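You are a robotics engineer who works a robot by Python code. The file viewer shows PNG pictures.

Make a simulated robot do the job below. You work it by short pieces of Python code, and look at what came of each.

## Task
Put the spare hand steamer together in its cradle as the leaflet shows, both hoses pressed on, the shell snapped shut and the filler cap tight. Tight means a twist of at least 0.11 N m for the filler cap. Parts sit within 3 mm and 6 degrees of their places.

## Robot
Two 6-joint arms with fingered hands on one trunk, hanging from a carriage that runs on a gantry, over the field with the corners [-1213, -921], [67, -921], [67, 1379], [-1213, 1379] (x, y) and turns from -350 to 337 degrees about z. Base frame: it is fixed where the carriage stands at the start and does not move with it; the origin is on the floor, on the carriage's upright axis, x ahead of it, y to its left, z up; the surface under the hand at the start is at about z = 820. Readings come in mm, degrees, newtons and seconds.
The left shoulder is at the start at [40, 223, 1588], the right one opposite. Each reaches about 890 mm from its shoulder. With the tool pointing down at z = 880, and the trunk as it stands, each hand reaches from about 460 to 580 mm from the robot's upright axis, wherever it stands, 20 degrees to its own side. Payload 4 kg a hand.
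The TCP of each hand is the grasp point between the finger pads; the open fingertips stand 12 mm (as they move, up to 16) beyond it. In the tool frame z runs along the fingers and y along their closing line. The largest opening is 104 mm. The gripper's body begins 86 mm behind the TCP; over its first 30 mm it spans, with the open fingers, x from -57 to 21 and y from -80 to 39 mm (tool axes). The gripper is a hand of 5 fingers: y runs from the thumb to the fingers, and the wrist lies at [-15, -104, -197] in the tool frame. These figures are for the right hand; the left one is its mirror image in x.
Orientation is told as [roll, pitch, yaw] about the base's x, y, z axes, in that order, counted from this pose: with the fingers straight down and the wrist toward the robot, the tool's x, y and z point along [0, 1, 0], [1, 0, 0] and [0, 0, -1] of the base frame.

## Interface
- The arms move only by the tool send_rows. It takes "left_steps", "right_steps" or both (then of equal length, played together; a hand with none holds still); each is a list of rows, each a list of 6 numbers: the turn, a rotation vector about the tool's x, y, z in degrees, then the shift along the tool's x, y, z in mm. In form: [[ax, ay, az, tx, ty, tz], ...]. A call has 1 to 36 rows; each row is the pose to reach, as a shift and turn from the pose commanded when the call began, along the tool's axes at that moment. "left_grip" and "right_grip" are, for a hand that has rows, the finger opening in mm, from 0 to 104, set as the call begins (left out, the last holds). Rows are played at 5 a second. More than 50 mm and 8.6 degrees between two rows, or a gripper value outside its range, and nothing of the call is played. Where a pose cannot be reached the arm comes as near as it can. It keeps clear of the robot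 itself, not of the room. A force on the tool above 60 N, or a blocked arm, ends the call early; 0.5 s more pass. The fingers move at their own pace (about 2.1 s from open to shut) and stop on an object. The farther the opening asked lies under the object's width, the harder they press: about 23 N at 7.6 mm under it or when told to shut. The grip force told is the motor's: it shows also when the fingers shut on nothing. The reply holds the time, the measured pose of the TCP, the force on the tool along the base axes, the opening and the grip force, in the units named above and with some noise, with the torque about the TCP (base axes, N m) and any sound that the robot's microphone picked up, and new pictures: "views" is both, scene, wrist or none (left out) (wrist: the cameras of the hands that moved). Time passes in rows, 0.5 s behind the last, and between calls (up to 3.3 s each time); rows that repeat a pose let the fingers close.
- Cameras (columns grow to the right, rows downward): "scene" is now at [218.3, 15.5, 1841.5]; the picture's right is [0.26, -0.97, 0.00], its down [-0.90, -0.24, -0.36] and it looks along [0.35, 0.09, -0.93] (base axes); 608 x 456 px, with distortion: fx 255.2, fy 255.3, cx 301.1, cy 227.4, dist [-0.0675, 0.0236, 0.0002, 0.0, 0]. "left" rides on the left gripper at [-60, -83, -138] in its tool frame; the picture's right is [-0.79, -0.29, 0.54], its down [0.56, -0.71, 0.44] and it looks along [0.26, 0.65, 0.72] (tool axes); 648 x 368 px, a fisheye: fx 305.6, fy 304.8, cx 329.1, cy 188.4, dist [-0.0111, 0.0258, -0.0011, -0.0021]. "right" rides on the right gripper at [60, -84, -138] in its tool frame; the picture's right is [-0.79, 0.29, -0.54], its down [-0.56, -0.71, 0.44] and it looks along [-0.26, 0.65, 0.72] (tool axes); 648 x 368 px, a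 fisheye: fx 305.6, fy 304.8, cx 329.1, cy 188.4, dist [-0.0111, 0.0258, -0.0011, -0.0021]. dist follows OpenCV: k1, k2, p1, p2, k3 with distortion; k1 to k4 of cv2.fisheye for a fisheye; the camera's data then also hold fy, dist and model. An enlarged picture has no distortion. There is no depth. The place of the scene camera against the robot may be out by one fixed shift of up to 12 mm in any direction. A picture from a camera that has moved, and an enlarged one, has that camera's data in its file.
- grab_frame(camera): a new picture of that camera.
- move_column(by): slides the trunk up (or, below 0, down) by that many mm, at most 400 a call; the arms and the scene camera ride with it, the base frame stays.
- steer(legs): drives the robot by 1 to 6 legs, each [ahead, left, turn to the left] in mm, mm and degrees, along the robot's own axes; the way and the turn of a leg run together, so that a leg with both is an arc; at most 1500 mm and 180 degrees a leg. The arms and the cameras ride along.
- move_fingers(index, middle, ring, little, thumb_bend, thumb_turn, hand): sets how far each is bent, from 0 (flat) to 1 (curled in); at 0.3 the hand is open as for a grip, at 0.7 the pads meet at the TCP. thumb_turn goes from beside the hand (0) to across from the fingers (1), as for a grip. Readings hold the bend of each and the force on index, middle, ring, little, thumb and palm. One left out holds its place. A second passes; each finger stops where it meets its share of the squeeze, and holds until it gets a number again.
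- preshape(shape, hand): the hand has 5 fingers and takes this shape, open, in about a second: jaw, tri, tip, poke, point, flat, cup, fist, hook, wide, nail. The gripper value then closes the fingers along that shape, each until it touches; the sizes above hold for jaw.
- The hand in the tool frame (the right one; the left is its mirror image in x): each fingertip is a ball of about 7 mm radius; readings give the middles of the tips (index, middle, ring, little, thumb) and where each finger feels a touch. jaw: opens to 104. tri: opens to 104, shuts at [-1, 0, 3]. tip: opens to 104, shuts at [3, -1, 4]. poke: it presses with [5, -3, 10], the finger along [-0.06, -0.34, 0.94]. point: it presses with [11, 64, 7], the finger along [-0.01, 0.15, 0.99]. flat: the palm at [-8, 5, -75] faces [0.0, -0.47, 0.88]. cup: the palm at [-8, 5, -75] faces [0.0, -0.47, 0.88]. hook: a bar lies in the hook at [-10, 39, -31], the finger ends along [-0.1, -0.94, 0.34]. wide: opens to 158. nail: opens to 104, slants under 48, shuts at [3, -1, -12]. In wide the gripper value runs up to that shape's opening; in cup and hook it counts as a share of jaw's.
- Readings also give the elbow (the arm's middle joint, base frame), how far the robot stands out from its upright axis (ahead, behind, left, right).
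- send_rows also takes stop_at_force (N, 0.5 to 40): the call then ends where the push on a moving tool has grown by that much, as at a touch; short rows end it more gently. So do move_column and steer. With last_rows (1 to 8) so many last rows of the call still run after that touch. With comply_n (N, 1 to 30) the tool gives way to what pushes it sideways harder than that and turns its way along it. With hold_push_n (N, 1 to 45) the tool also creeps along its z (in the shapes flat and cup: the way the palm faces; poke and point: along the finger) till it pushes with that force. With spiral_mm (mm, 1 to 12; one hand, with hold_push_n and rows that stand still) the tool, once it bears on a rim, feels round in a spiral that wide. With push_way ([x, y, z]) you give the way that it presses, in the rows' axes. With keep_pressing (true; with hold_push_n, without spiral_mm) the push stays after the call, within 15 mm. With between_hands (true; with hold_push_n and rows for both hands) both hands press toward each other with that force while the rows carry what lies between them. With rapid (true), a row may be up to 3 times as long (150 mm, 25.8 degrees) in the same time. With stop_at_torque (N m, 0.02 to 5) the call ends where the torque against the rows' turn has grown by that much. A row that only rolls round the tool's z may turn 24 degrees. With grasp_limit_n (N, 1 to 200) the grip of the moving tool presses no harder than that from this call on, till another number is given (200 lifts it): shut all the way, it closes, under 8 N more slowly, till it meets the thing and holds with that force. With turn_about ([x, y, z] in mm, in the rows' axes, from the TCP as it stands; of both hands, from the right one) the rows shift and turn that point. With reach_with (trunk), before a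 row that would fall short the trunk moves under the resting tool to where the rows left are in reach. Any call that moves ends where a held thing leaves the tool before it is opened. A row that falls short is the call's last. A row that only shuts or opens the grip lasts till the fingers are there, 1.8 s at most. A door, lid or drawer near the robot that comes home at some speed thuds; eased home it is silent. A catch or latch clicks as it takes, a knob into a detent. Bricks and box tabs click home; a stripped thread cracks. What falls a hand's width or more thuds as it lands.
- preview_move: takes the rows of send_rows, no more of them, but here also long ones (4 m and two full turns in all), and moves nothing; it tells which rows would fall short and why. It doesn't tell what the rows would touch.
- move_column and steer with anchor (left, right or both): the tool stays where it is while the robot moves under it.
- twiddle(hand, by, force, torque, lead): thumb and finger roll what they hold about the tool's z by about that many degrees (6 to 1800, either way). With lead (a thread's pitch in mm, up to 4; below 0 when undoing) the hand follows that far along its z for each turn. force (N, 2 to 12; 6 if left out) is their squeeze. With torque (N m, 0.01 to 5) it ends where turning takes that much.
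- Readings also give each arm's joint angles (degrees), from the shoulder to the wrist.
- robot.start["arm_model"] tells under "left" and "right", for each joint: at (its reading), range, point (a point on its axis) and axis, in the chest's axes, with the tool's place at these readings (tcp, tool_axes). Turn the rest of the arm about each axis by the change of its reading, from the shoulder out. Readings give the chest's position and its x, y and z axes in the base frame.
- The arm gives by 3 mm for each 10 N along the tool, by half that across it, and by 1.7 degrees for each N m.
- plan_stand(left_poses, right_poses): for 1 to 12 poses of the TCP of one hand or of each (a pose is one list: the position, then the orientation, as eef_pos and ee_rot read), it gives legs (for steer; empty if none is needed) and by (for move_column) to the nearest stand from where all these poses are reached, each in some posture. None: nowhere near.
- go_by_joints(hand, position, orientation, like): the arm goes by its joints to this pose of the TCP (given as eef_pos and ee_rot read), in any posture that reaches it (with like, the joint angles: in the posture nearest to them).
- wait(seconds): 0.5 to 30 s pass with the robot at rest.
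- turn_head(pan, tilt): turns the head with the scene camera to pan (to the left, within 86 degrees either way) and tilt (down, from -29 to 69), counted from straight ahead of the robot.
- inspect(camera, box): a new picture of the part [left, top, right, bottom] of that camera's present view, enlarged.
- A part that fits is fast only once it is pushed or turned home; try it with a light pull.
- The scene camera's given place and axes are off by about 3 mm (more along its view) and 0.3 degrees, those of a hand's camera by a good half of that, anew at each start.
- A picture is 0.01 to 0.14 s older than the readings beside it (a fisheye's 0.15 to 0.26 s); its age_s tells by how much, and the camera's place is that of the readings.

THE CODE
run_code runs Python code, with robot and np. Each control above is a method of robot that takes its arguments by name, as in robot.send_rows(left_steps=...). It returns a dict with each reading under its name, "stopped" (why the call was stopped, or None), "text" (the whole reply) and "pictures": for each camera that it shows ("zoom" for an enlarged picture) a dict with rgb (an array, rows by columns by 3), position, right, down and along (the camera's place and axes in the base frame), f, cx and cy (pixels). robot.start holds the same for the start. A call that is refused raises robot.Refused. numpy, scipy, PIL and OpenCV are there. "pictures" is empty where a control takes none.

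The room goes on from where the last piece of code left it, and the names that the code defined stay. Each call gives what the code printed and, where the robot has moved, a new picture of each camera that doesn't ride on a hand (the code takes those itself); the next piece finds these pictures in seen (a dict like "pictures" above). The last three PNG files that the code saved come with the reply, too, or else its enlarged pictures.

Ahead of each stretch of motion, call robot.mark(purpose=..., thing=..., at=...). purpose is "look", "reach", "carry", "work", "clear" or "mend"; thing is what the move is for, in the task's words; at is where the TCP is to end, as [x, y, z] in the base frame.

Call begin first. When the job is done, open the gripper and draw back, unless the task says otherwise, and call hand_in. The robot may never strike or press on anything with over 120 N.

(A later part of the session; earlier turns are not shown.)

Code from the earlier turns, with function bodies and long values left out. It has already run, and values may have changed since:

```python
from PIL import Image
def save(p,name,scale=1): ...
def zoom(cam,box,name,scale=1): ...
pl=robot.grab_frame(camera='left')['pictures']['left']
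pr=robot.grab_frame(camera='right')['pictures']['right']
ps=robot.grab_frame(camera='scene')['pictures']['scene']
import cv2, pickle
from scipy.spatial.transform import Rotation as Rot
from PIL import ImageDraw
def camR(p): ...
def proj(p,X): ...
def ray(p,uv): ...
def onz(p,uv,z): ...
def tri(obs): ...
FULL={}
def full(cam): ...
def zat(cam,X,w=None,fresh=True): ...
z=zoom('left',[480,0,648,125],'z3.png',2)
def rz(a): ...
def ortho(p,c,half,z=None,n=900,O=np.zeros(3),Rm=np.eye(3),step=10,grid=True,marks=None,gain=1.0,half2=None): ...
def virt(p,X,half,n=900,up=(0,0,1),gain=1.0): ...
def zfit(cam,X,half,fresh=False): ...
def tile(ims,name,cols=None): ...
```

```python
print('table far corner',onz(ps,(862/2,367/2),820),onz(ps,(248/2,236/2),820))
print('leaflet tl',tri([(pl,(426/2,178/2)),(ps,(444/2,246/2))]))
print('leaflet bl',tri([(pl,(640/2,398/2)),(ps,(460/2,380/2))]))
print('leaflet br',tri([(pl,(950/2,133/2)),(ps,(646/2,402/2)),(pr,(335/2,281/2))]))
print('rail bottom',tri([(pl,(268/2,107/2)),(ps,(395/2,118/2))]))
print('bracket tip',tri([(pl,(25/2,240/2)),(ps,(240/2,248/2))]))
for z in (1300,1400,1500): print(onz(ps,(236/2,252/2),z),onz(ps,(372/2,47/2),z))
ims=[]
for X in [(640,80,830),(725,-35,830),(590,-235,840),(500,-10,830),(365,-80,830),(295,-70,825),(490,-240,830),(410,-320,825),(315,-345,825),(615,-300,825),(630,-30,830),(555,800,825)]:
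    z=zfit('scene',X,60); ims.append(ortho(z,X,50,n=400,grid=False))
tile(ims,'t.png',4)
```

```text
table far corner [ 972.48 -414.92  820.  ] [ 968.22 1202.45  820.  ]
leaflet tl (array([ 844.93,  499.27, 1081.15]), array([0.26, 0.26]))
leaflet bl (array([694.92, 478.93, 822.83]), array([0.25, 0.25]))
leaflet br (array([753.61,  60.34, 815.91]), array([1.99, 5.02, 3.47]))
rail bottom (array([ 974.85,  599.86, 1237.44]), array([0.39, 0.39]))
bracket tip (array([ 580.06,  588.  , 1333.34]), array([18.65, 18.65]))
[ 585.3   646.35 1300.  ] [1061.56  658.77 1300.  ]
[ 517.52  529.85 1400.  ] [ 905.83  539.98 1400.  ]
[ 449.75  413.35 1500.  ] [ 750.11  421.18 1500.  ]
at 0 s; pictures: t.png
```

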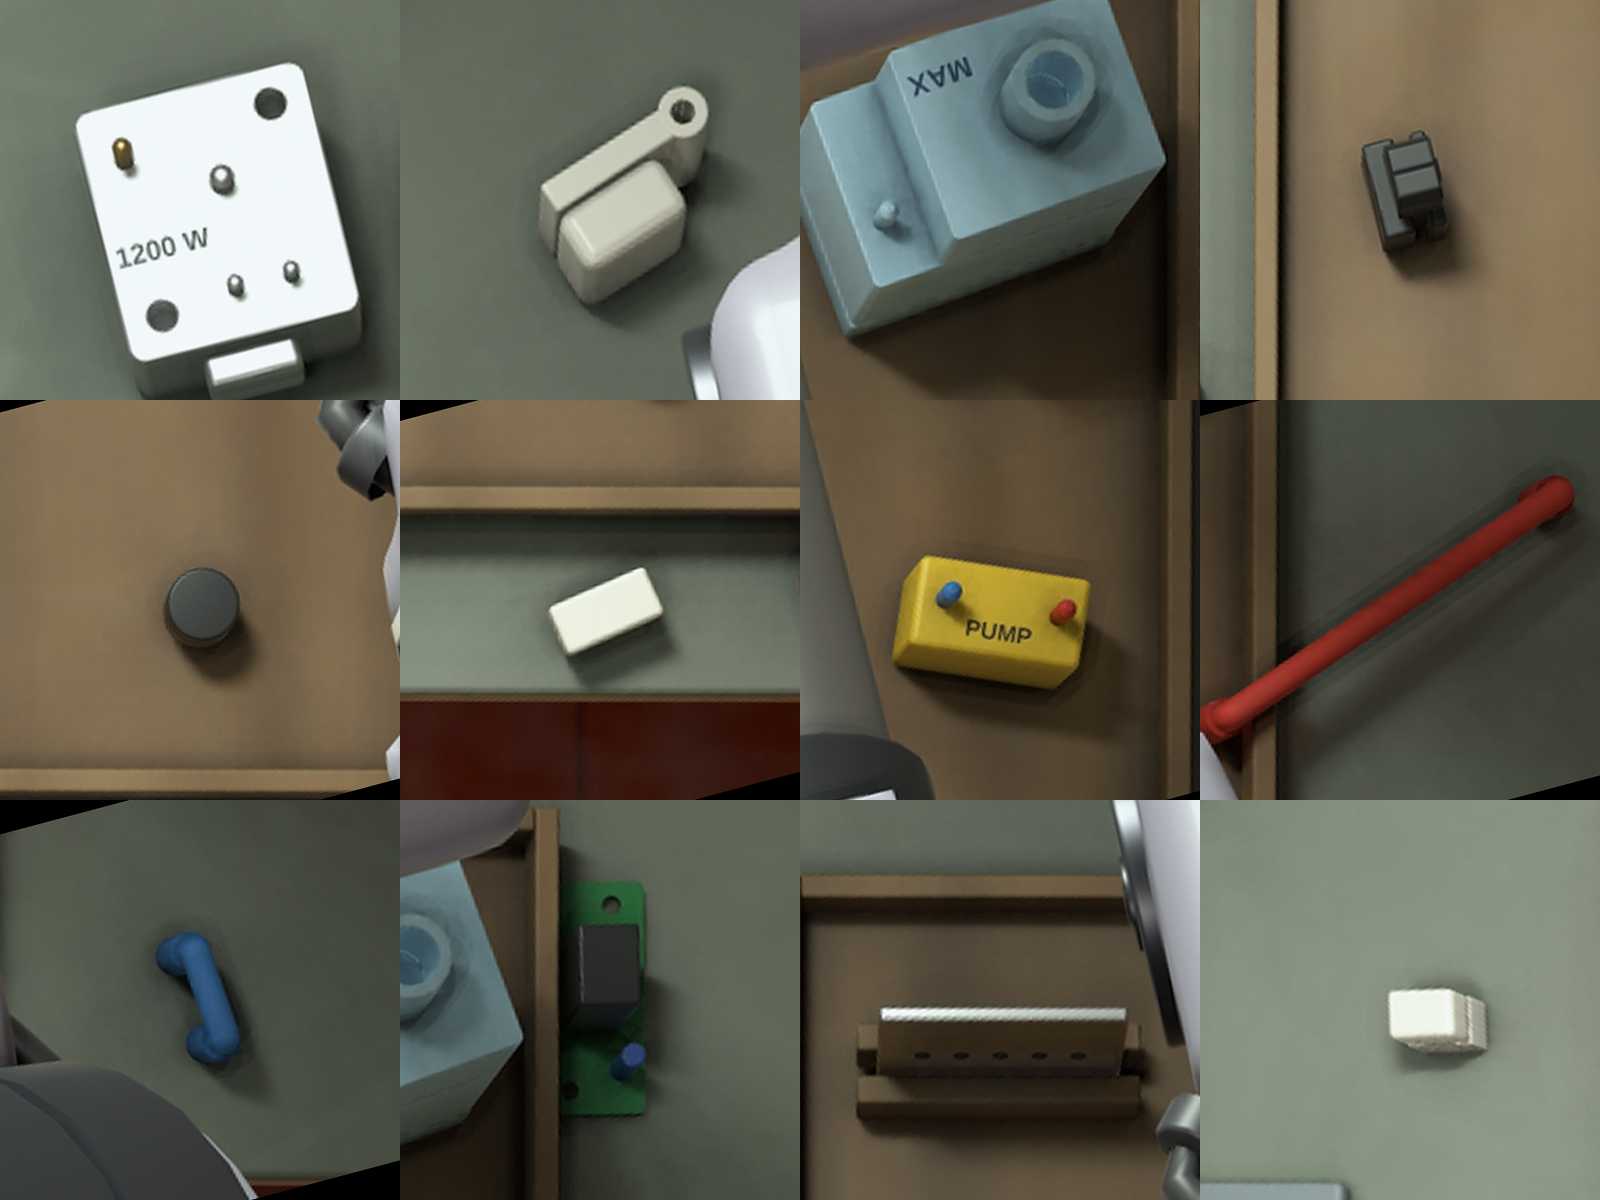

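```python
AM=robot.start['arm_model']
R0=np.array([[0,1,0],[1,0,0],[0,0,-1.]]).T
def rpy2R(rpy): return Rot.from_euler('xyz',rpy,degrees=True).as_matrix()@R0
def R2rpy(R): return Rot.from_matrix(R@R0.T).as_euler('xyz',degrees=True)
IDX=[0,1,3,4,5,6]
class Arm:
    def __init__(s,h):
        m=AM[h]; s.h=h
        s.q0=np.array(m['at'])[IDX]; s.rng=np.array(m['range'])[IDX]
        s.p=np.array(m['point'])[IDX]; a=np.array(m['axis'])[IDX]; s.a=a/np.linalg.norm(a,axis=1)[:,None]
        s.t=np.array(m['tcp']); T=np.array(m['tool_axes']).T; U,_,V=np.linalg.svd(T); s.R=U@V
    def fk(s,q):
        R=np.eye(3); t=np.zeros(3); P=[];A=[]
        for i in range(6):
            P.append(R@s.p[i]+t); A.append(R@s.a[i])
            k=s.a[i]; th=np.radians(q[i]-s.q0[i]); K=np.array([[0,-k[2],k[1]],[k[2],0,-k[0]],[-k[1],k[0],0]])
            Ri=np.eye(3)+np.sin(th)*K+(1-np.cos(th))*K@K
            t=t+R@(s.p[i]-Ri@s.p[i]); R=R@Ri
        return R@s.t+t,R@s.R,np.array(P),np.array(A)
    def ik(s,pos,R,q,it=60,clip=True):
        q=np.array(q,float)
        for _ in range(it):
            t,Rq,P,A=s.fk(q)
            e=np.r_[pos-t,200*Rot.from_matrix(R@Rq.T).as_rotvec()]
            if np.linalg.norm(e)<0.05: break
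            J=np.r_[np.cross(A,t-P).T,200*A.T]
            dq=np.degrees(J.T@np.linalg.solve(J@J.T+25*np.eye(6),e))
            m=np.abs(dq).max()
            if m>25: dq*=25/m
            q=q+dq
            if clip: q=np.clip(q,s.rng[:,0],s.rng[:,1])
        return q,np.linalg.norm(e)
    def margin(s,q): return np.minimum(q-s.rng[:,0],s.rng[:,1]-q)
ARM={h:Arm(h) for h in('left','right')}
def to_chest(pos,R,stand):
    x,y,hd,z=stand; M=rz(hd)
    return M.T@(np.asarray(pos,float)-np.array([x,y,z])),M.T@R
def sweep(h,pos,stand,q0=None,step=15):
    a=ARM[h]; out={}
    for sg in (1,-1):
        q=a.q0.copy() if q0 is None else q0
        for yaw in np.arange(0,241,step)*sg:
            p,R=to_chest(pos,rpy2R([0,0,yaw]),stand)
            q2,e=a.ik(p,R,q)
            if e>1: 
                if yaw==0: continue
                break
            q=q2; out[yaw]=q
    return out
for st in [(0,0,0,1589),(0,0,0,1450),(0,300,0,1589),(0,300,0,1450),(60,300,0,1400)]:
    for h,pos in (('left',(365,590,850)),('left',(445,230,860)),('right',(445,230,860))):
        o=sweep(h,pos,st)
        print(st,h,pos,(min(o),max(o)) if o else None)
o=sweep('left',(365,590,850),(0,300,0,1450))
for k in sorted(o): print(k,o[k])
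```

```text
(0, 0, 0, 1589) left (365, 590, 850) None
(0, 0, 0, 1589) left (445, 230, 860) (np.int64(-60), np.int64(75))
(0, 0, 0, 1589) right (445, 230, 860) None
(0, 0, 0, 1450) left (365, 590, 850) (np.int64(-45), np.int64(150))
(0, 0, 0, 1450) left (445, 230, 860) (np.int64(-165), np.int64(150))
(0, 0, 0, 1450) right (445, 230, 860) None
(0, 300, 0, 1589) left (365, 590, 850) (np.int64(-90), np.int64(120))
(0, 300, 0, 1589) left (445, 230, 860) None
(0, 300, 0, 1589) right (445, 230, 860) (np.int64(-30), np.int64(75))
(0, 300, 0, 1450) left (365, 590, 850) (np.int64(-135), np.int64(165))
(0, 300, 0, 1450) left (445, 230, 860) None
(0, 300, 0, 1450) right (445, 230, 860) None
(60, 300, 0, 1400) left (365, 590, 850) (np.int64(-120), np.int64(135))
(60, 300, 0, 1400) left (445, 230, 860) None
(60, 300, 0, 1400) right (445, 230, 860) None
-135 [  13.54    9.13   72.09   34.89 -112.75 -133.41]
-120 [   9.99   12.64   76.94   44.32 -106.71 -118.81]
-105 [   5.62   15.77   82.09   51.26  -98.6  -105.01]
-90 [  0.72  18.21  87.3   55.22 -89.03 -91.79]
-75 [ -4.36  19.58  92.3   55.71 -78.81 -78.6 ]
-60 [ -9.18  19.46  96.77  52.28 -68.92 -64.86]
-45 [-13.31  17.54 100.29  44.64 -60.3  -50.14]
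-30 [-16.38  13.83 102.43  33.18 -53.54 -34.31]
-15 [-18.24   8.88 102.92  18.85 -48.72 -17.35]
0 [-18.96   3.59 101.76   2.8  -45.78   1.02]
15 [-18.68  -1.16  99.23 -13.65 -45.16  20.83]
30 [-17.48  -4.96  95.97 -28.43 -47.71  40.67]
45 [-15.33  -7.87  92.45 -39.56 -53.45  58.52]
60 [-12.26  -9.99  88.69 -46.54 -61.46  73.85]
75 [ -8.42 -11.28  84.58 -49.73 -70.72  87.36]
90 [ -4.04 -11.72  80.18 -49.63 -80.35  99.91]
105 [  0.6  -11.36  75.68 -46.63 -89.66 112.23]
120 [  5.18 -10.31  71.36 -41.06 -98.08 124.78]
135 [   9.39   -8.68   67.59  -33.26 -105.21  137.84]
150 [  12.94   -6.59   64.75  -23.65 -110.83  151.51]
165 [  15.57   -4.07   63.19  -12.67 -114.84  165.79]
at 0 s; pictures: none, as the robot has not moved
```

```python
def bfk(a,Q):
    N=len(Q); R=np.tile(np.eye(3),(N,1,1)); t=np.zeros((N,3)); P=np.zeros((N,6,3)); A=np.zeros((N,6,3))
    for i in range(6):
        P[:,i]=R@a.p[i]+t; A[:,i]=R@a.a[i]
        k=a.a[i]; th=np.radians(Q[:,i]-a.q0[i])[:,None,None]; K=np.array([[0,-k[2],k[1]],[k[2],0,-k[0]],[-k[1],k[0],0]])
        Ri=np.eye(3)+np.sin(th)*K+(1-np.cos(th))*(K@K)
        t=t+np.einsum('nij,nj->ni',R,a.p[i]-Ri@a.p[i]); R=R@Ri
    return R@a.t+t,R@a.R,P,A
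def bik(a,pos,R,Q,it=25):
    Q=Q.copy()
    for _ in range(it):
        t,Rq,P,A=bfk(a,Q)
        e=np.concatenate([pos-t,200*Rot.from_matrix(R@Rq.transpose(0,2,1)).as_rotvec()],1)
        J=np.concatenate([np.cross(A,t[:,None]-P),200*A],2).transpose(0,2,1)
        dq=np.degrees((J.transpose(0,2,1)@np.linalg.solve(J@J.transpose(0,2,1)+25*np.eye(6),e[...,None]))[...,0])
        m=np.abs(dq).max(1,keepdims=True); dq*=np.minimum(1,25/np.maximum(m,1e-9))
        Q=np.clip(Q+dq,a.rng[:,0],a.rng[:,1])
    return Q,np.linalg.norm(e,axis=1),P
def bchest(pos,R,S):
    M=Rot.from_euler('z',S[:,2:3],degrees=True).as_matrix(); Mt=M.transpose(0,2,1)
    return np.einsum('nij,nj->ni',Mt,np.asarray(pos,float)-S[:,[0,1,3]]),Mt@R
def seed(h,relyaw):
    # rough seed by yaw relative to heading
    N=len(relyaw); sg=1 if h=='left' else -1; y=np.radians(relyaw)
    return np.stack([np.zeros(N),np.full(N,10.),np.full(N,85.),-50*np.sin(y),-80+33*np.cos(y),relyaw*1.0],1)
def evalpose(h,pos,rpy,S):
    a=ARM[h]; p,R=bchest(pos,rpy2R(rpy),S); rel=rpy[2]-S[:,2]
    Q0=seed(h,rel)
    if h=='right': Q0[:,3]*=-1; Q0[:,5]*=-1
    Q,e,P=bik(a,p,R,np.clip(Q0,a.rng[:,0],a.rng[:,1]))
    mg=np.minimum(Q-a.rng[:,0],a.rng[:,1]-Q)
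    mg[:,2]=np.minimum(mg[:,2],Q[:,2]-20)
    m=mg.min(1); m=np.minimum(m,(np.abs(Q[:,4])-10)); m[e>1]=-99; m[np.abs(Q[:,5]-Q0[:,5])>120]=-99
    return m,Q
print(sweep('right',(445,-230,860),(0,0,0,1450),step=45))
import itertools
SG=np.array(list(itertools.product([-100,-20,60],range(100,900,50),range(-70,71,10),[1350,1420,1490,1560])),float)
def search(h,poses,S=SG,top=6):
    M=np.stack([evalpose(h,p,r,S)[0] for p,r in poses],1); m=M.min(1); o=np.argsort(-m)[:top]
    for i in o: print(S[i],M[i])
    return M
for y0,y1 in ((0,158),(180,338),(-180,-22),(0,-202)):
    print(y0,y1)
    search('left',[((375,600,840),(0,0,y0)),((437,225,850),(0,0,y1))] if y1!=338 else [((375,600,840),(0,0,180)),((437,225,850),(0,0,338))],top=4)
```

```text
{np.int64(0): array([ -5.98,  -6.45,  92.42,  -6.22, -49.42,  -0.35]), np.int64(45): array([  0.15,   5.65,  91.48,  33.29, -66.18, -50.41]), np.int64(90): array([ 14.33,   7.82,  75.12,  44.55, -90.87, -91.85]), np.int64(135): array([  29.42,    1.44,   51.04,   27.25, -107.11, -134.12]), np.int64(-45): array([ -2.51, -14.8 ,  80.35, -47.55, -55.83,  60.73]), np.int64(-90): array([ 10.  , -16.64,  63.56, -54.02, -82.26, 105.29]), np.int64(-135): array([  25.76,  -13.25,   44.84,  -33.34, -102.44,  145.98])}
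0 158
[-100.  100.  -70. 1350.] [-99. -99.]
[-100.  100.  -70. 1420.] [-99. -99.]
[-100.  100.  -70. 1490.] [-99. -99.]
[-100.  100.  -70. 1560.] [-99. -99.]
180 338
[-100.  100.  -70. 1350.] [-99. -99.]
[-100.  100.  -70. 1420.] [-99. -99.]
[-100.  100.  -70. 1490.] [-99. -99.]
[-100.  100.  -70. 1560.] [-99. -99.]
-180 -22
[-100.  500.  -70. 1490.] [31.15 31.12]
[-100.  550.  -70. 1490.] [37.72 28.62]
[-100.  400.  -60. 1490.] [27.4  29.19]
[-100.  600.  -70. 1420.] [33.98 26.75]
0 -202
[  60.  400.  -60. 1560.] [15.17 17.5 ]
[  60.  450.  -70. 1560.] [14.83 18.38]
[  60.  500.  -60. 1490.] [13.67 13.8 ]
[  60.  450.  -50. 1490.] [14.01 13.3 ]
at 0 s; pictures: none, as the robot has not moved
```

```python
SG2=np.array(list(itertools.product([-100,-20,60],range(-200,900,50),range(-20,91,10),[1350,1420,1490,1560])),float)
for y0,y1 in ((0,158),(180,-22)):
    print('right',y0,y1)
    search('right',[((375,600,840),(0,0,y0)),((437,225,850),(0,0,y1))],S=SG2,top=4)
print('left with small turns')
S3=np.array(list(itertools.product([-100,-50,0,60],range(200,700,25),range(-50,-9,10),[1350,1420,1490,1560])),float)
for hd in (-50,-40,-30,-20):
    search('left',[((375,600,840),(0,0,-180)),((437,225,850),(0,0,-22))],S=S3[S3[:,2]==hd],top=2)
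print('right hand work')
S4=np.array(list(itertools.product([-100,-50,0,60],range(-200,400,25),range(-10,71,10),[1350,1420,1490,1560])),float)
poses=[((635,80,835),(0,0,-76)),((490,325,860),(0,0,68)),((625,-30,840),(0,0,0)),((540,310,860),(0,0,-22)),((295,-70,830),(0,0,23)),((365,-80,830),(0,0,0)),((490,-240,835),(0,0,-98)),((420,190,860),(0,0,68)),((580,-230,860),(0,0,18)),((400,130,870),(0,0,-22))]
M=search('right',poses,S=S4,top=8)
```

```text
right 0 158
[-100.  250.   80. 1490.] [26.9  28.02]
[-100.  200.   80. 1490.] [25.76 34.22]
[-100.  400.   70. 1490.] [24.86 27.36]
[-100.  150.   80. 1420.] [24.79 25.31]
right 180 -22
[  60.  150.   90. 1490.] [22.95 23.06]
[  60.  100.   90. 1420.] [25.9  22.91]
[ -20.  450.   60. 1560.] [26.07 22.74]
[ -20.  500.   50. 1560.] [22.26 21.27]
left with small turns
[-100.  325.  -50. 1420.] [28.1  27.95]
[-100.  350.  -50. 1420.] [31.41 25.16]
[-100.  250.  -40. 1350.] [24.56 28.14]
[-100.  275.  -40. 1350.] [28.63 23.95]
[ -50.  200.  -30. 1350.] [19.12 18.37]
[   0.  200.  -30. 1420.] [18.47 13.98]
[  60.  200.  -20. 1490.] [4.18 4.68]
[   0.  375.  -20. 1560.] [3.49 3.16]
right hand work
[ -50.  175.   30. 1350.] [24.48 13.11 46.37  3.35  3.34 16.23 15.76 27.15  6.45  3.04]
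[ -50.  100.   40. 1420.] [ 1.62 17.21 37.16  9.64 12.37 21.66 20.95 25.51  2.64  6.66]
[   0.  175.   30. 1420.] [23.29  9.98 36.43  1.8   6.82 17.7  24.32 21.48  6.69  1.27]
[  60.  -25.   60. 1490.] [22.63 16.01 36.74  9.49 11.8  15.58  8.87 14.43  6.34  1.11]
[   0.  200.   30. 1420.] [27.   12.7  34.54  3.22  1.07 15.04 27.27 26.21  4.85  4.81]
[   0.  -75.   60. 1420.] [15.84 19.28 48.5   0.78  7.91 15.73  5.28 18.57  1.96  3.15]
[ -50.  200.   30. 1420.] [ 0.69 17.24 32.98  7.6   6.66 21.44 28.92 30.76 15.57 10.94]
[-100.  150.   50. 1420.] [ 7.88 37.65 25.06 25.16  0.69  8.25 26.19 37.28  5.99 28.48]
at 0 s; pictures: none, as the robot has not moved
```

```python
ST={'r':robot.start}
LOG=[]
def upd(r):
    ST['r']=r; LOG.append({k:v for k,v in r.items() if k!='pictures'}); return r
def meas(h,r=None):
    r=r or ST['r']; return np.array(r[h+'_eef_pos'],float),rpy2R(r[h+'_ee_rot'])
def stand_now():
    r=ST['r']; c=np.array(r['chest position']); ax=np.array(r['chest axes'])
    return np.array([c[0],c[1],r['robot x, y, heading'][2],c[2]])
def brief(r=None,hs=('left','right')):
    r=r or ST['r']
    print('t',r.get('time_s'),'stopped:',r.get('stopped'),'| base',r.get('robot x, y, heading'),'chest',r.get('chest position'))
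    for h in hs:
        print(' ',h,r[h+'_eef_pos'],r[h+'_ee_rot'],'F',r[h+'_contact_force'],'T',r[h+'_torque'],'open',r[h+'_opening'],'grip',r[h+'_grasp_force'],'q',r[h+'_joint angles'])
    known=set(robot.start.keys())
    for k,v in r.items():
        if k not in known: print('  +',k,v)
    for l in r['text'].split('\n'):
        if l.split(':')[0] not in r: print('  >',l)
def leg_to(x,y,hd):
    s=ST['r']['robot x, y, heading']; D=rz(s[2])[:2,:2].T@np.array([x-s[0],y-s[1]]); th=np.radians(hd-s[2])
    if abs(th)>1e-3:
        V=np.array([[np.sin(th),-(1-np.cos(th))],[1-np.cos(th),np.sin(th)]])/th; D=np.linalg.solve(V,D)
    return [float(D[0]),float(D[1]),float(hd-s[2])]
g=robot.grab_frame(camera='scene'); print(g.keys(), g['text'])
print(leg_to(-80,335,-50))
robot.mark(purpose='reach',thing='lower shell',at=[375,600,840])
r=upd(robot.steer(legs=[leg_to(-80,335,-50)])); brief()
```

```text
dict_keys(['stopped', 'text', 'taken', 'pictures']) taken
[-222.75615917606922, 279.5760154101828, -50.0]
t 2.8 stopped: None | base [-81.2, 335.2, -49.9] chest [-80.3, 336.6, 1587.5]
  left [448.8, 261.9, 1116.9] [0.0, 0.0, -49.9] F [0.0, -0.1, 0.2] T [0.02, 0.03, 0.0] open 103.8 grip 0.1 q [-17.0, 23.9, 0.0, 119.9, 15.3, -64.3, 13.0]
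  right [239.6, -210.4, 1021.6] [0.0, -0.1, -49.8] F [0.2, -0.3, 0.2] T [0.01, 0.04, 0.03] open 103.5 grip 0.0 q [26.9, -16.2, 0.0, 48.8, -24.8, -40.9, 16.3]
at 3 s; pictures: scene
```

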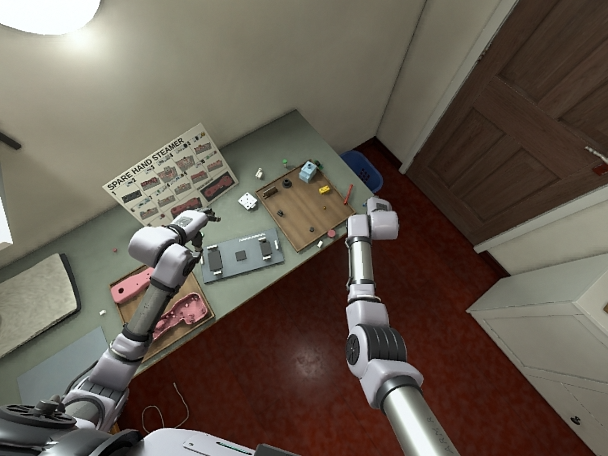

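```python
ps1=full('scene'); pl1=full('left'); pr1=full('right')
PIC={}
z=zfit('scene',(500,-130,825),260); PIC['s1_rtray']=z
ortho(z,(510,-150,823),250,n=1300,step=50,half2=270,gain=1.3).save('a.png')
z=zfit('scene',(370,590,835),150); PIC['s1_shell']=z
ortho(z,(370,590,845),100,half2=175,n=1400,step=20).save('b.png')
save(pl1,'c.png',2)
```

```text
at 3 s; pictures: a.png, b.png, c.png
```

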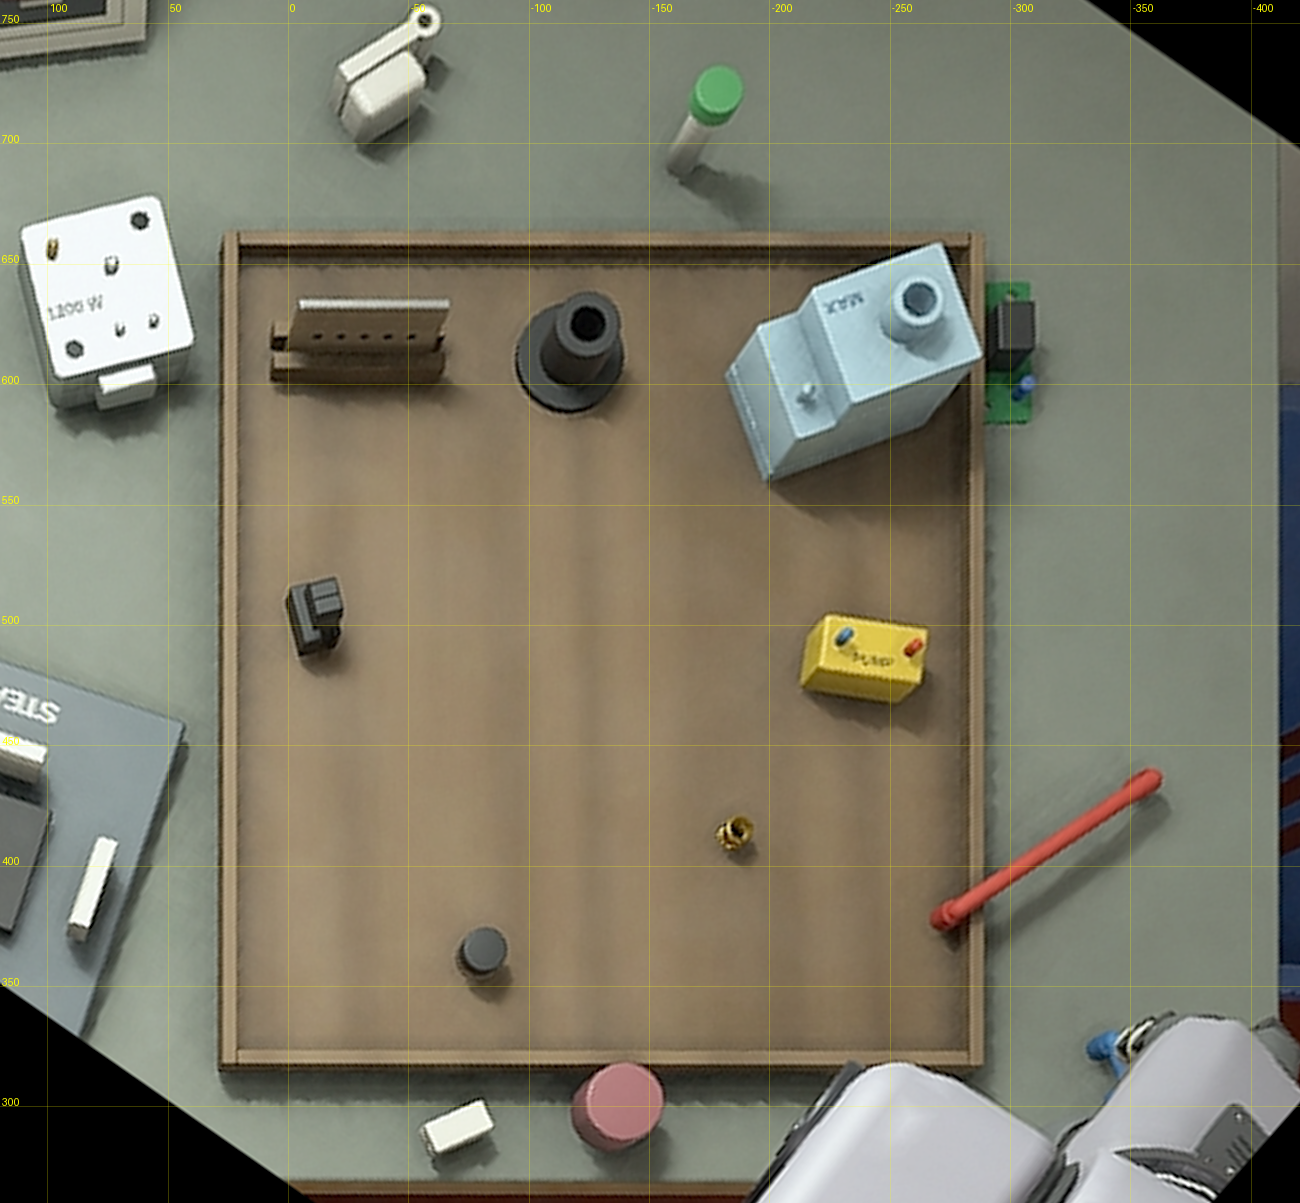

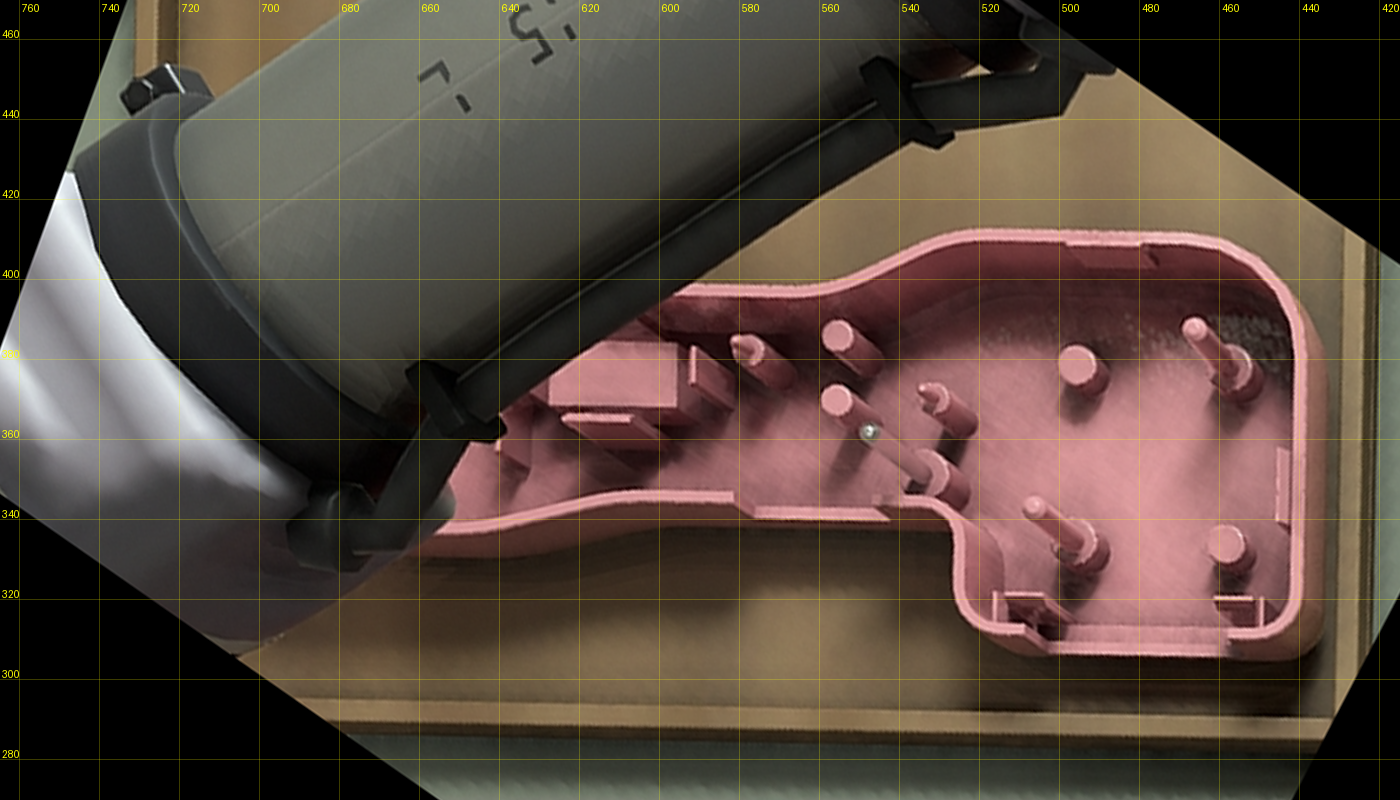

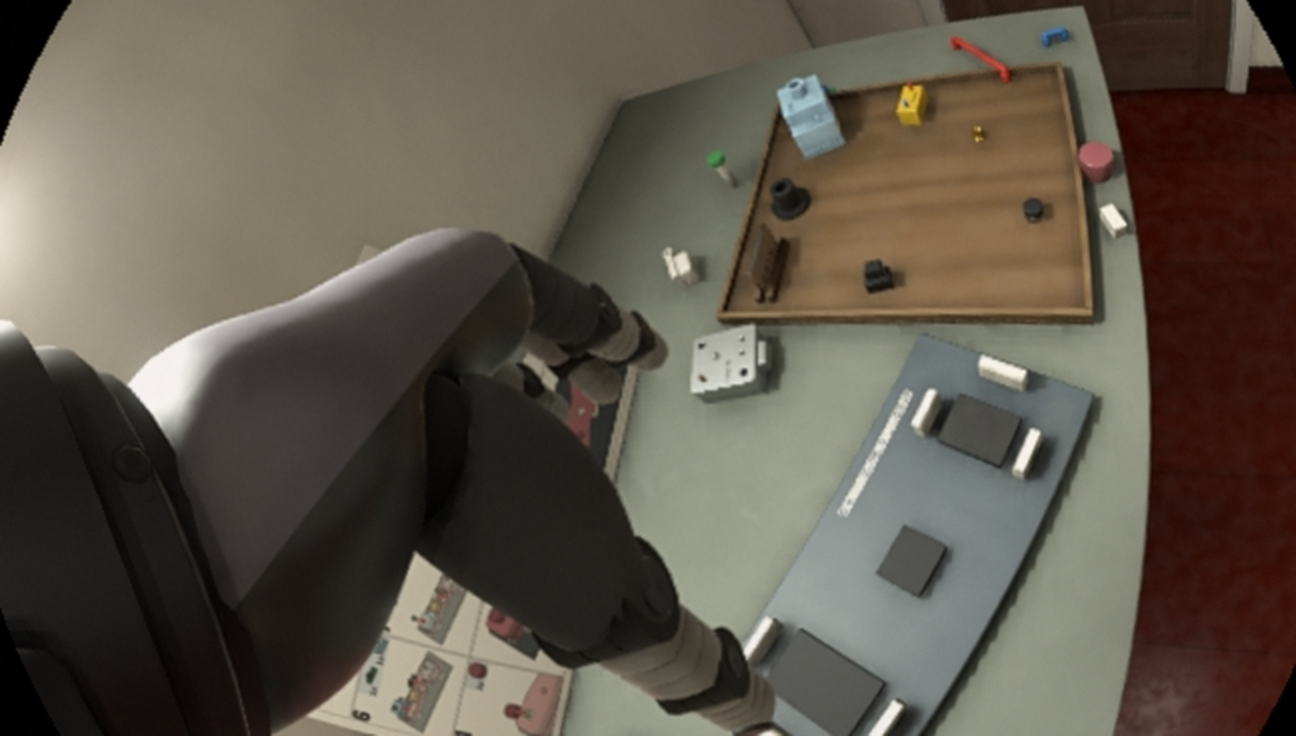

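```python
PARTS={'boiler':(632,76,835),'trigger':(720,-38,830),'tank':(600,-232,850),'cord':(500,-10,830),'thermo':(361,-80,830),'fuse':(289,-70,825),'pump':(484,-238,832),'red':(400,-312,828),'blue':(315,-345,825),'pcb':(612,-298,825),'plate':(620,-30,835),'filter':(700,-170,840),'spring':(412,-185,828),'cap':(297,-135,830),'gcap':(615,322,825),'knob':(552,797,825),'plug1':(762,566,825),'plug2':(768,662,825)}
for k,X in PARTS.items():
    PIC['s1_'+k]=zfit('scene',X,70 if k in('red','tank') else 50)
for k,X in PARTS.items():
    if k in('gcap','knob','plug1','plug2'): continue
    PIC['l1_'+k]=zfit('left',X,70 if k in('red','tank') else 50)
PIC['s1_cradle']=zfit('scene',(440,225,835),170)
PIC['l1_cradle']=zfit('left',(440,225,835),190)
PIC['s1_crA']=zfit('scene',(485,325,835),90);PIC['s1_crB']=zfit('scene',(405,130,835),90)
PIC['l1_crA']=zfit('left',(485,325,835),90);PIC['l1_crB']=zfit('left',(405,130,835),90)
ortho(PIC['s1_cradle'],(440,225,840),130,half2=190,n=1400,step=20).save('a.png')
ortho(PIC['l1_cradle'],(440,225,840),130,half2=190,n=1400,step=20).save('b.png')
tile([virt(PIC['l1_'+k],PARTS[k],60 if k in('red','tank') else 40,n=380,gain=1.3) for k in PARTS if 'l1_'+k in PIC],'c.png',4)
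```

```text
at 3 s; pictures: a.png, b.png, c.png
```

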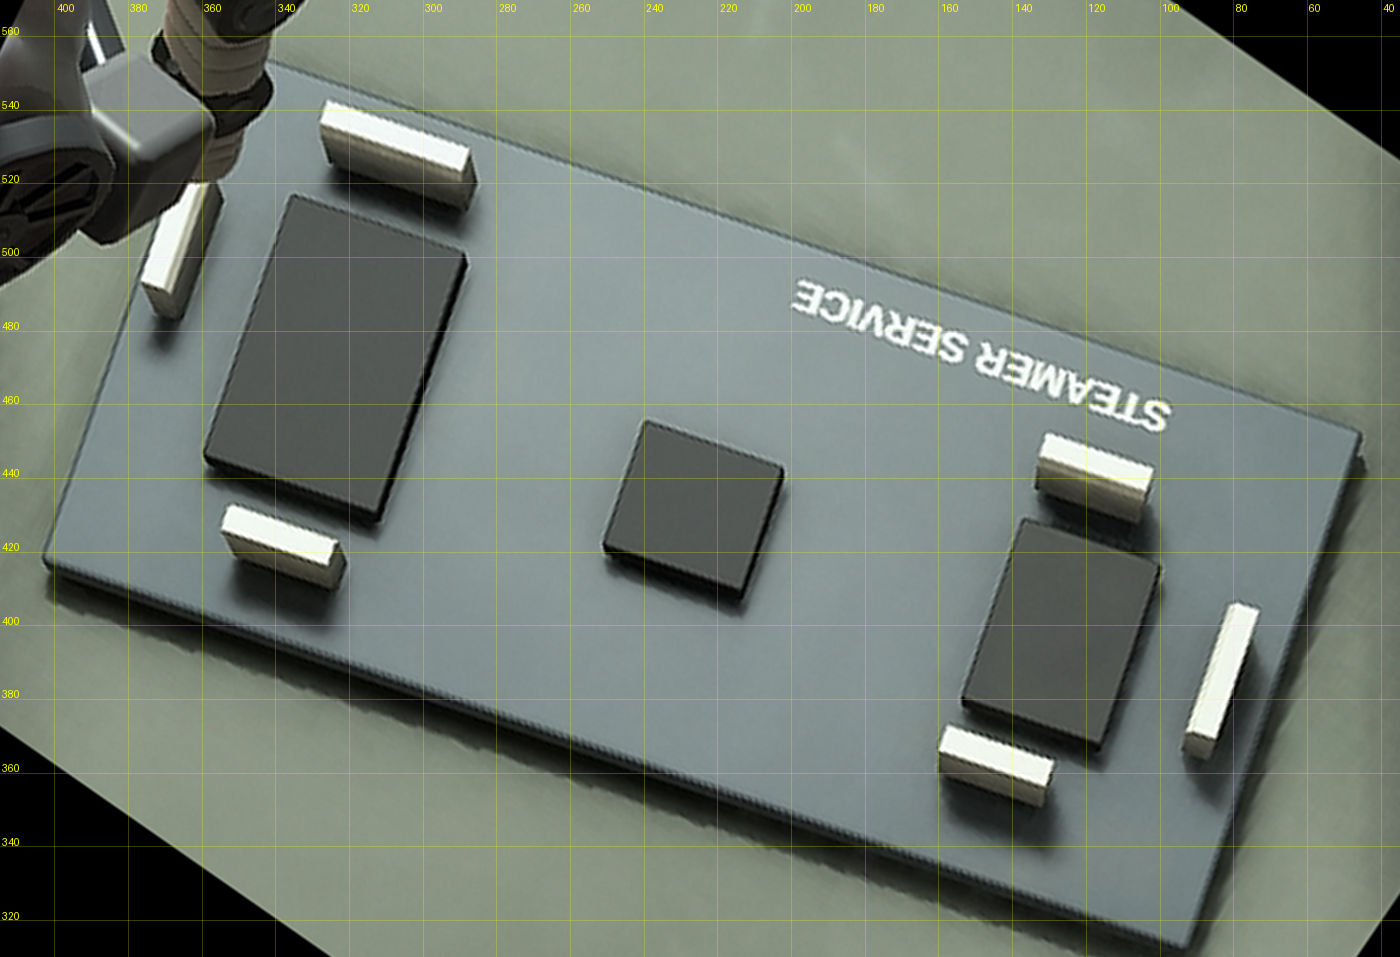

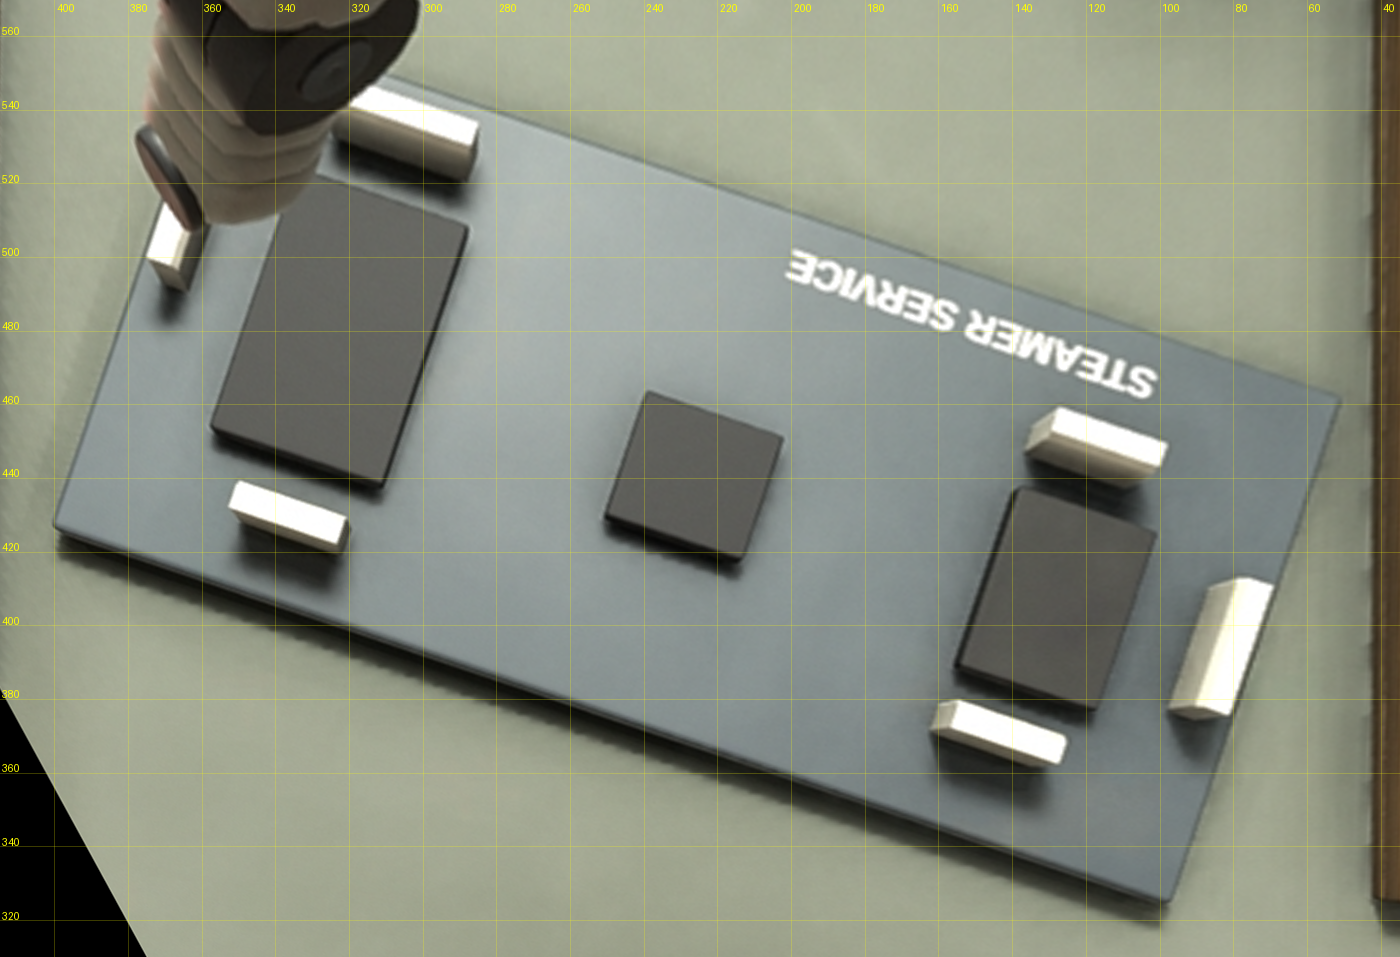

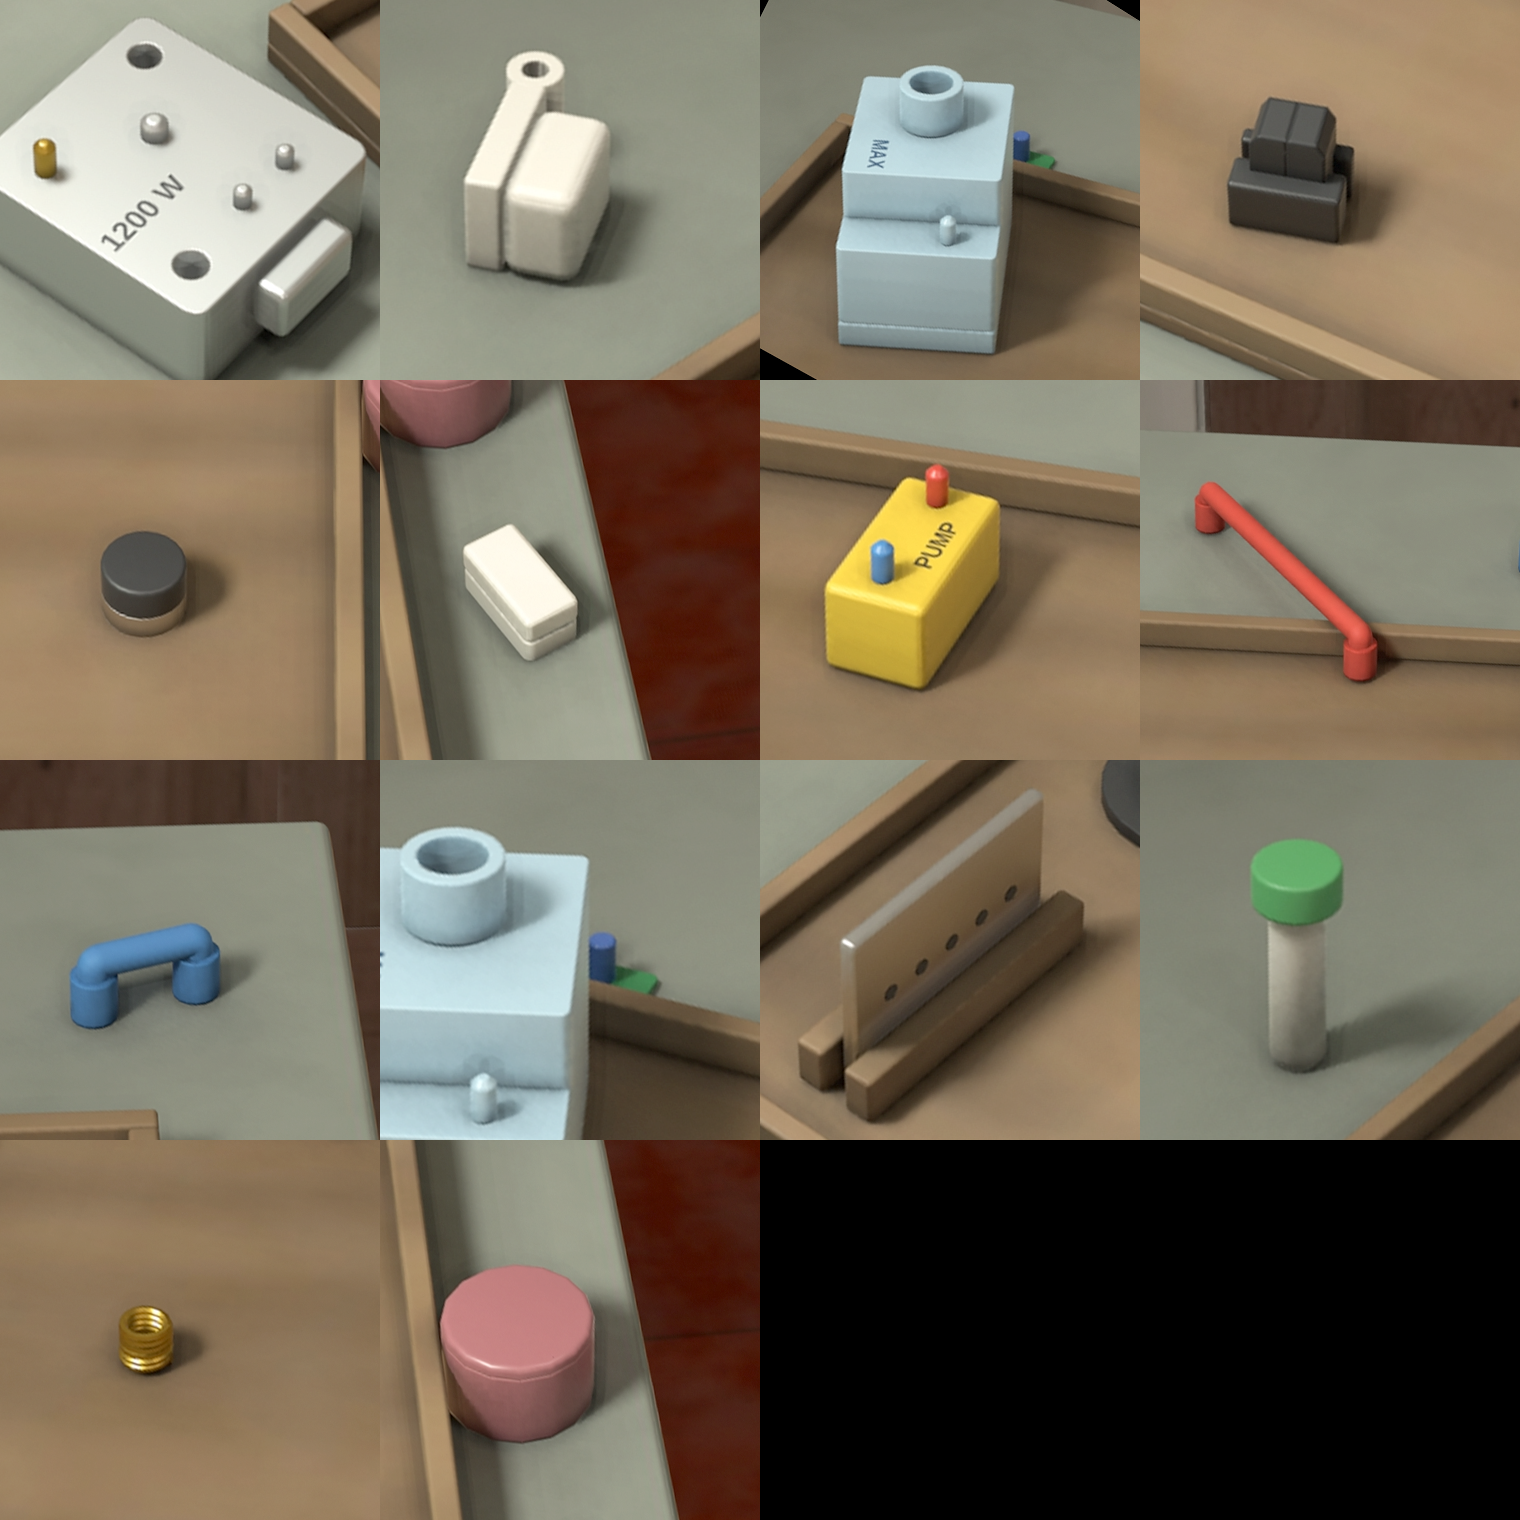

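```python
from scipy.ndimage import gaussian_filter1d
CMD={}
def sync(h,yawhint=None):
    p,R=meas(h); rpy=R2rpy(R)
    ref=yawhint if yawhint is not None else (CMD[h][5] if h in CMD else rpy[2])
    rpy[2]+=360*np.round((ref-rpy[2])/360)
    CMD[h]=np.r_[p,rpy]
def mkpath(start,wps,vl=40,va=7.5,n=None,blend=25,ease=True):
    W=np.array([start]+[np.asarray(w,float) for w in wps])
    def sl(d): return np.maximum(np.linalg.norm(d[:,:3],axis=1)/vl,np.linalg.norm(d[:,3:],axis=1)/va)
    s=np.r_[0,np.cumsum(sl(np.diff(W,axis=0))+1e-9)]
    u=np.linspace(0,s[-1],600); P=np.stack([np.interp(u,s,W[:,i]) for i in range(6)],1)
    if len(W)>2 and blend>0:
        sg=min(blend/vl/2/s[-1]*600,60); k=int(4*sg)+2
        E=np.r_[2*P[0]-P[k:0:-1],P,2*P[-1]-P[-2:-k-2:-1]]
        P=gaussian_filter1d(E,sg,axis=0)[k:-k]; P[0]=W[0]; P[-1]=W[-1]
    s=np.r_[0,np.cumsum(sl(np.diff(P,axis=0))+1e-12)]; L=s[-1]
    if n is None: n=max(int(np.ceil(L+(2 if ease and L>1.5 else 0.0))),1)
    if ease and n>=4:
        v=np.ones(n); v[0]=v[-1]=0.33; v[1]=v[-2]=0.7
        if n==4: v=np.array([.5,1,1,.5])
    else: v=np.ones(n)
    f=np.cumsum(v)/v.sum()*L
    return np.stack([np.interp(f,s,P[:,i]) for i in range(6)],1)
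def torows(start,P):
    p0=start[:3]; Rs=rpy2R(start[3:]); out=[]
    for w in P:
        rv=Rot.from_matrix(Rs.T@rpy2R(w[3:])).as_rotvec(degrees=True)
        out.append([float(x) for x in np.round(np.r_[rv,Rs.T@(w[:3]-p0)],3)])
    return out
def plan(left=None,right=None,hold=0,**kw):
    tg={h:w for h,w in(('left',left),('right',right)) if w is not None}
    tg={h:([w] if np.ndim(w)==1 else w) for h,w in tg.items()}
    n=kw.pop('n',None) or max(len(mkpath(CMD[h],w,**kw)) for h,w in tg.items())
    out={h:mkpath(CMD[h],w,n=n,**kw) for h,w in tg.items()}
    if hold: out={h:np.r_[P,np.tile(P[-1],(hold,1))] for h,P in out.items()}
    return out
def qnow(h): return np.array(ST['r'][h+'_joint angles'])[IDX]
def check(PL,stand=None,q0=None,verbose=True):
    stand=stand_now() if stand is None else stand; res={}
    for h,P in PL.items():
        a=ARM[h]; q=qnow(h) if q0 is None else q0; mm=np.full(6,999.); emax=0; dq=0; E=[]
        for w in P:
            p,R=to_chest(w[:3],rpy2R(w[3:]),stand); q2,e=a.ik(p,R,q); dq=max(dq,np.abs(q2-q).max()); q=q2
            mm=np.minimum(mm,a.margin(q)); emax=max(emax,e)
        J=a.fk(q)[2]@rz(stand[2]).T+np.array([stand[0],stand[1],stand[3]])
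        if verbose: print(h,'rows',len(P),'margins',mm.round(0),'err %.1f'%emax,'maxdq %.0f'%dq,'qend',q.round(0),'elbow',J[2].round(0),'wrist',J[4].round(0))
        res[h]=q
    return res
def preview(PL):
    r=robot.preview_move(**{h+'_steps':torows(CMD[h],P) for h,P in PL.items()}); print('preview:',r['text'][:600]); return r
def run(PL,show=True,**kw):
    r=upd(robot.send_rows(**{h+'_steps':torows(CMD[h],P) for h,P in PL.items()},**kw))
    for h,P in PL.items():
        CMD[h]=P[-1].copy()
        if r['stopped'] or 'hold_push_n' in kw or 'comply_n' in kw: sync(h)
    if show:
        brief(r,hs=list(PL))
        for h in PL: print('   meas-cmd',h,(meas(h)[0]-CMD[h][:3]).round(1))
    return r
def column(by,**kw):
    r=upd(robot.move_column(by=by,**kw))
    for h in('left','right'): sync(h)
    brief(); return r
def steer_to(x,y,hd,**kw):
    h0=ST['r']['robot x, y, heading'][2]
    r=upd(robot.steer(legs=[leg_to(x,y,hd)],**kw))
    for h in('left','right'): sync(h,CMD[h][5]+(0 if kw.get('anchor') in(h,'both') else hd-h0))
    brief(); return r
def rob(x,y,dz,yaw=0,st=None):
    st=stand_now() if st is None else st
    p=rz(st[2])@np.array([x,y,0])+[st[0],st[1],st[3]+dz]
    return np.r_[p,0,0,st[2]+yaw]
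sync('left');sync('right')
PL=plan(left=[372,597,1090,0,0,-180],right=rob(450,-250,-390))
q=check(PL); preview(PL)
st=stand_now(); st[3]-=150
P1=mkpath(np.array([372,597,940,0,0,-180.]),[[372,597,840,0,0,-180]])
q=check({'left':P1},st,q['left'])
P2=mkpath(P1[-1],[[372,597,930,0,0,-180],[430,215,930,0,0,-19],[430,215,850,0,0,-19]])
q=check({'left':P2},st,q['left'])
```

```text
left rows 20 margins [  0.  49.  22. 107.  52. 113.] err 135.0 maxdq 57 qend [-66.  98.  87. -41.  44.  11.] elbow [ 414.  624. 1580.] wrist [ 524.  495. 1318.]
right rows 20 margins [ 67.   7.  20. 140.  27. 157.] err 0.0 maxdq 6 qend [  1.  -6. 124.  -5. -88.  -3.] elbow [-174.  156. 1246.] wrist [ -60.  -98. 1395.]
preview: left hand would fall short: row 8, 10, 11, 12, 13, 14, 15, 16, 17, 18, 19, 20 (row 8: the arm can't take that pose from this posture; short by 16.0 mm and 6.0 degrees; no clear posture reaches the last pose from here; it does with the tool turned by [-11.0, 11.0, 0.0] degrees about the base axes; with reach_with the robot looks for a place from which the rows are in reach)
right hand would fall short: row 2, 3, 4, 5, 6, 7, 8, 9, 10, 11, 12, 13, 14, 15, 16, 17, 18, 19, 20 (row 2: the arm would meet the robot's body; short by 10.0 mm and 0.0 degrees; another posture of the arm reaches the last p
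left rows 5 margins [  4.  67.  62.  68.  33. 153.] err 38.9 maxdq 23 qend [-32.  54.  64. -96.  82.  15.] elbow [ 276.  690. 1248.] wrist [ 476.  582. 1037.]
left rows 28 margins [ 0. 43. 32.  0. 34.  0.] err 164.8 maxdq 22 qend [ -11.   20.  100. -164.   50.  172.] elbow [ 183.  551. 1114.] wrist [ 325.  274. 1070.]
at 3 s; pictures: scene
```

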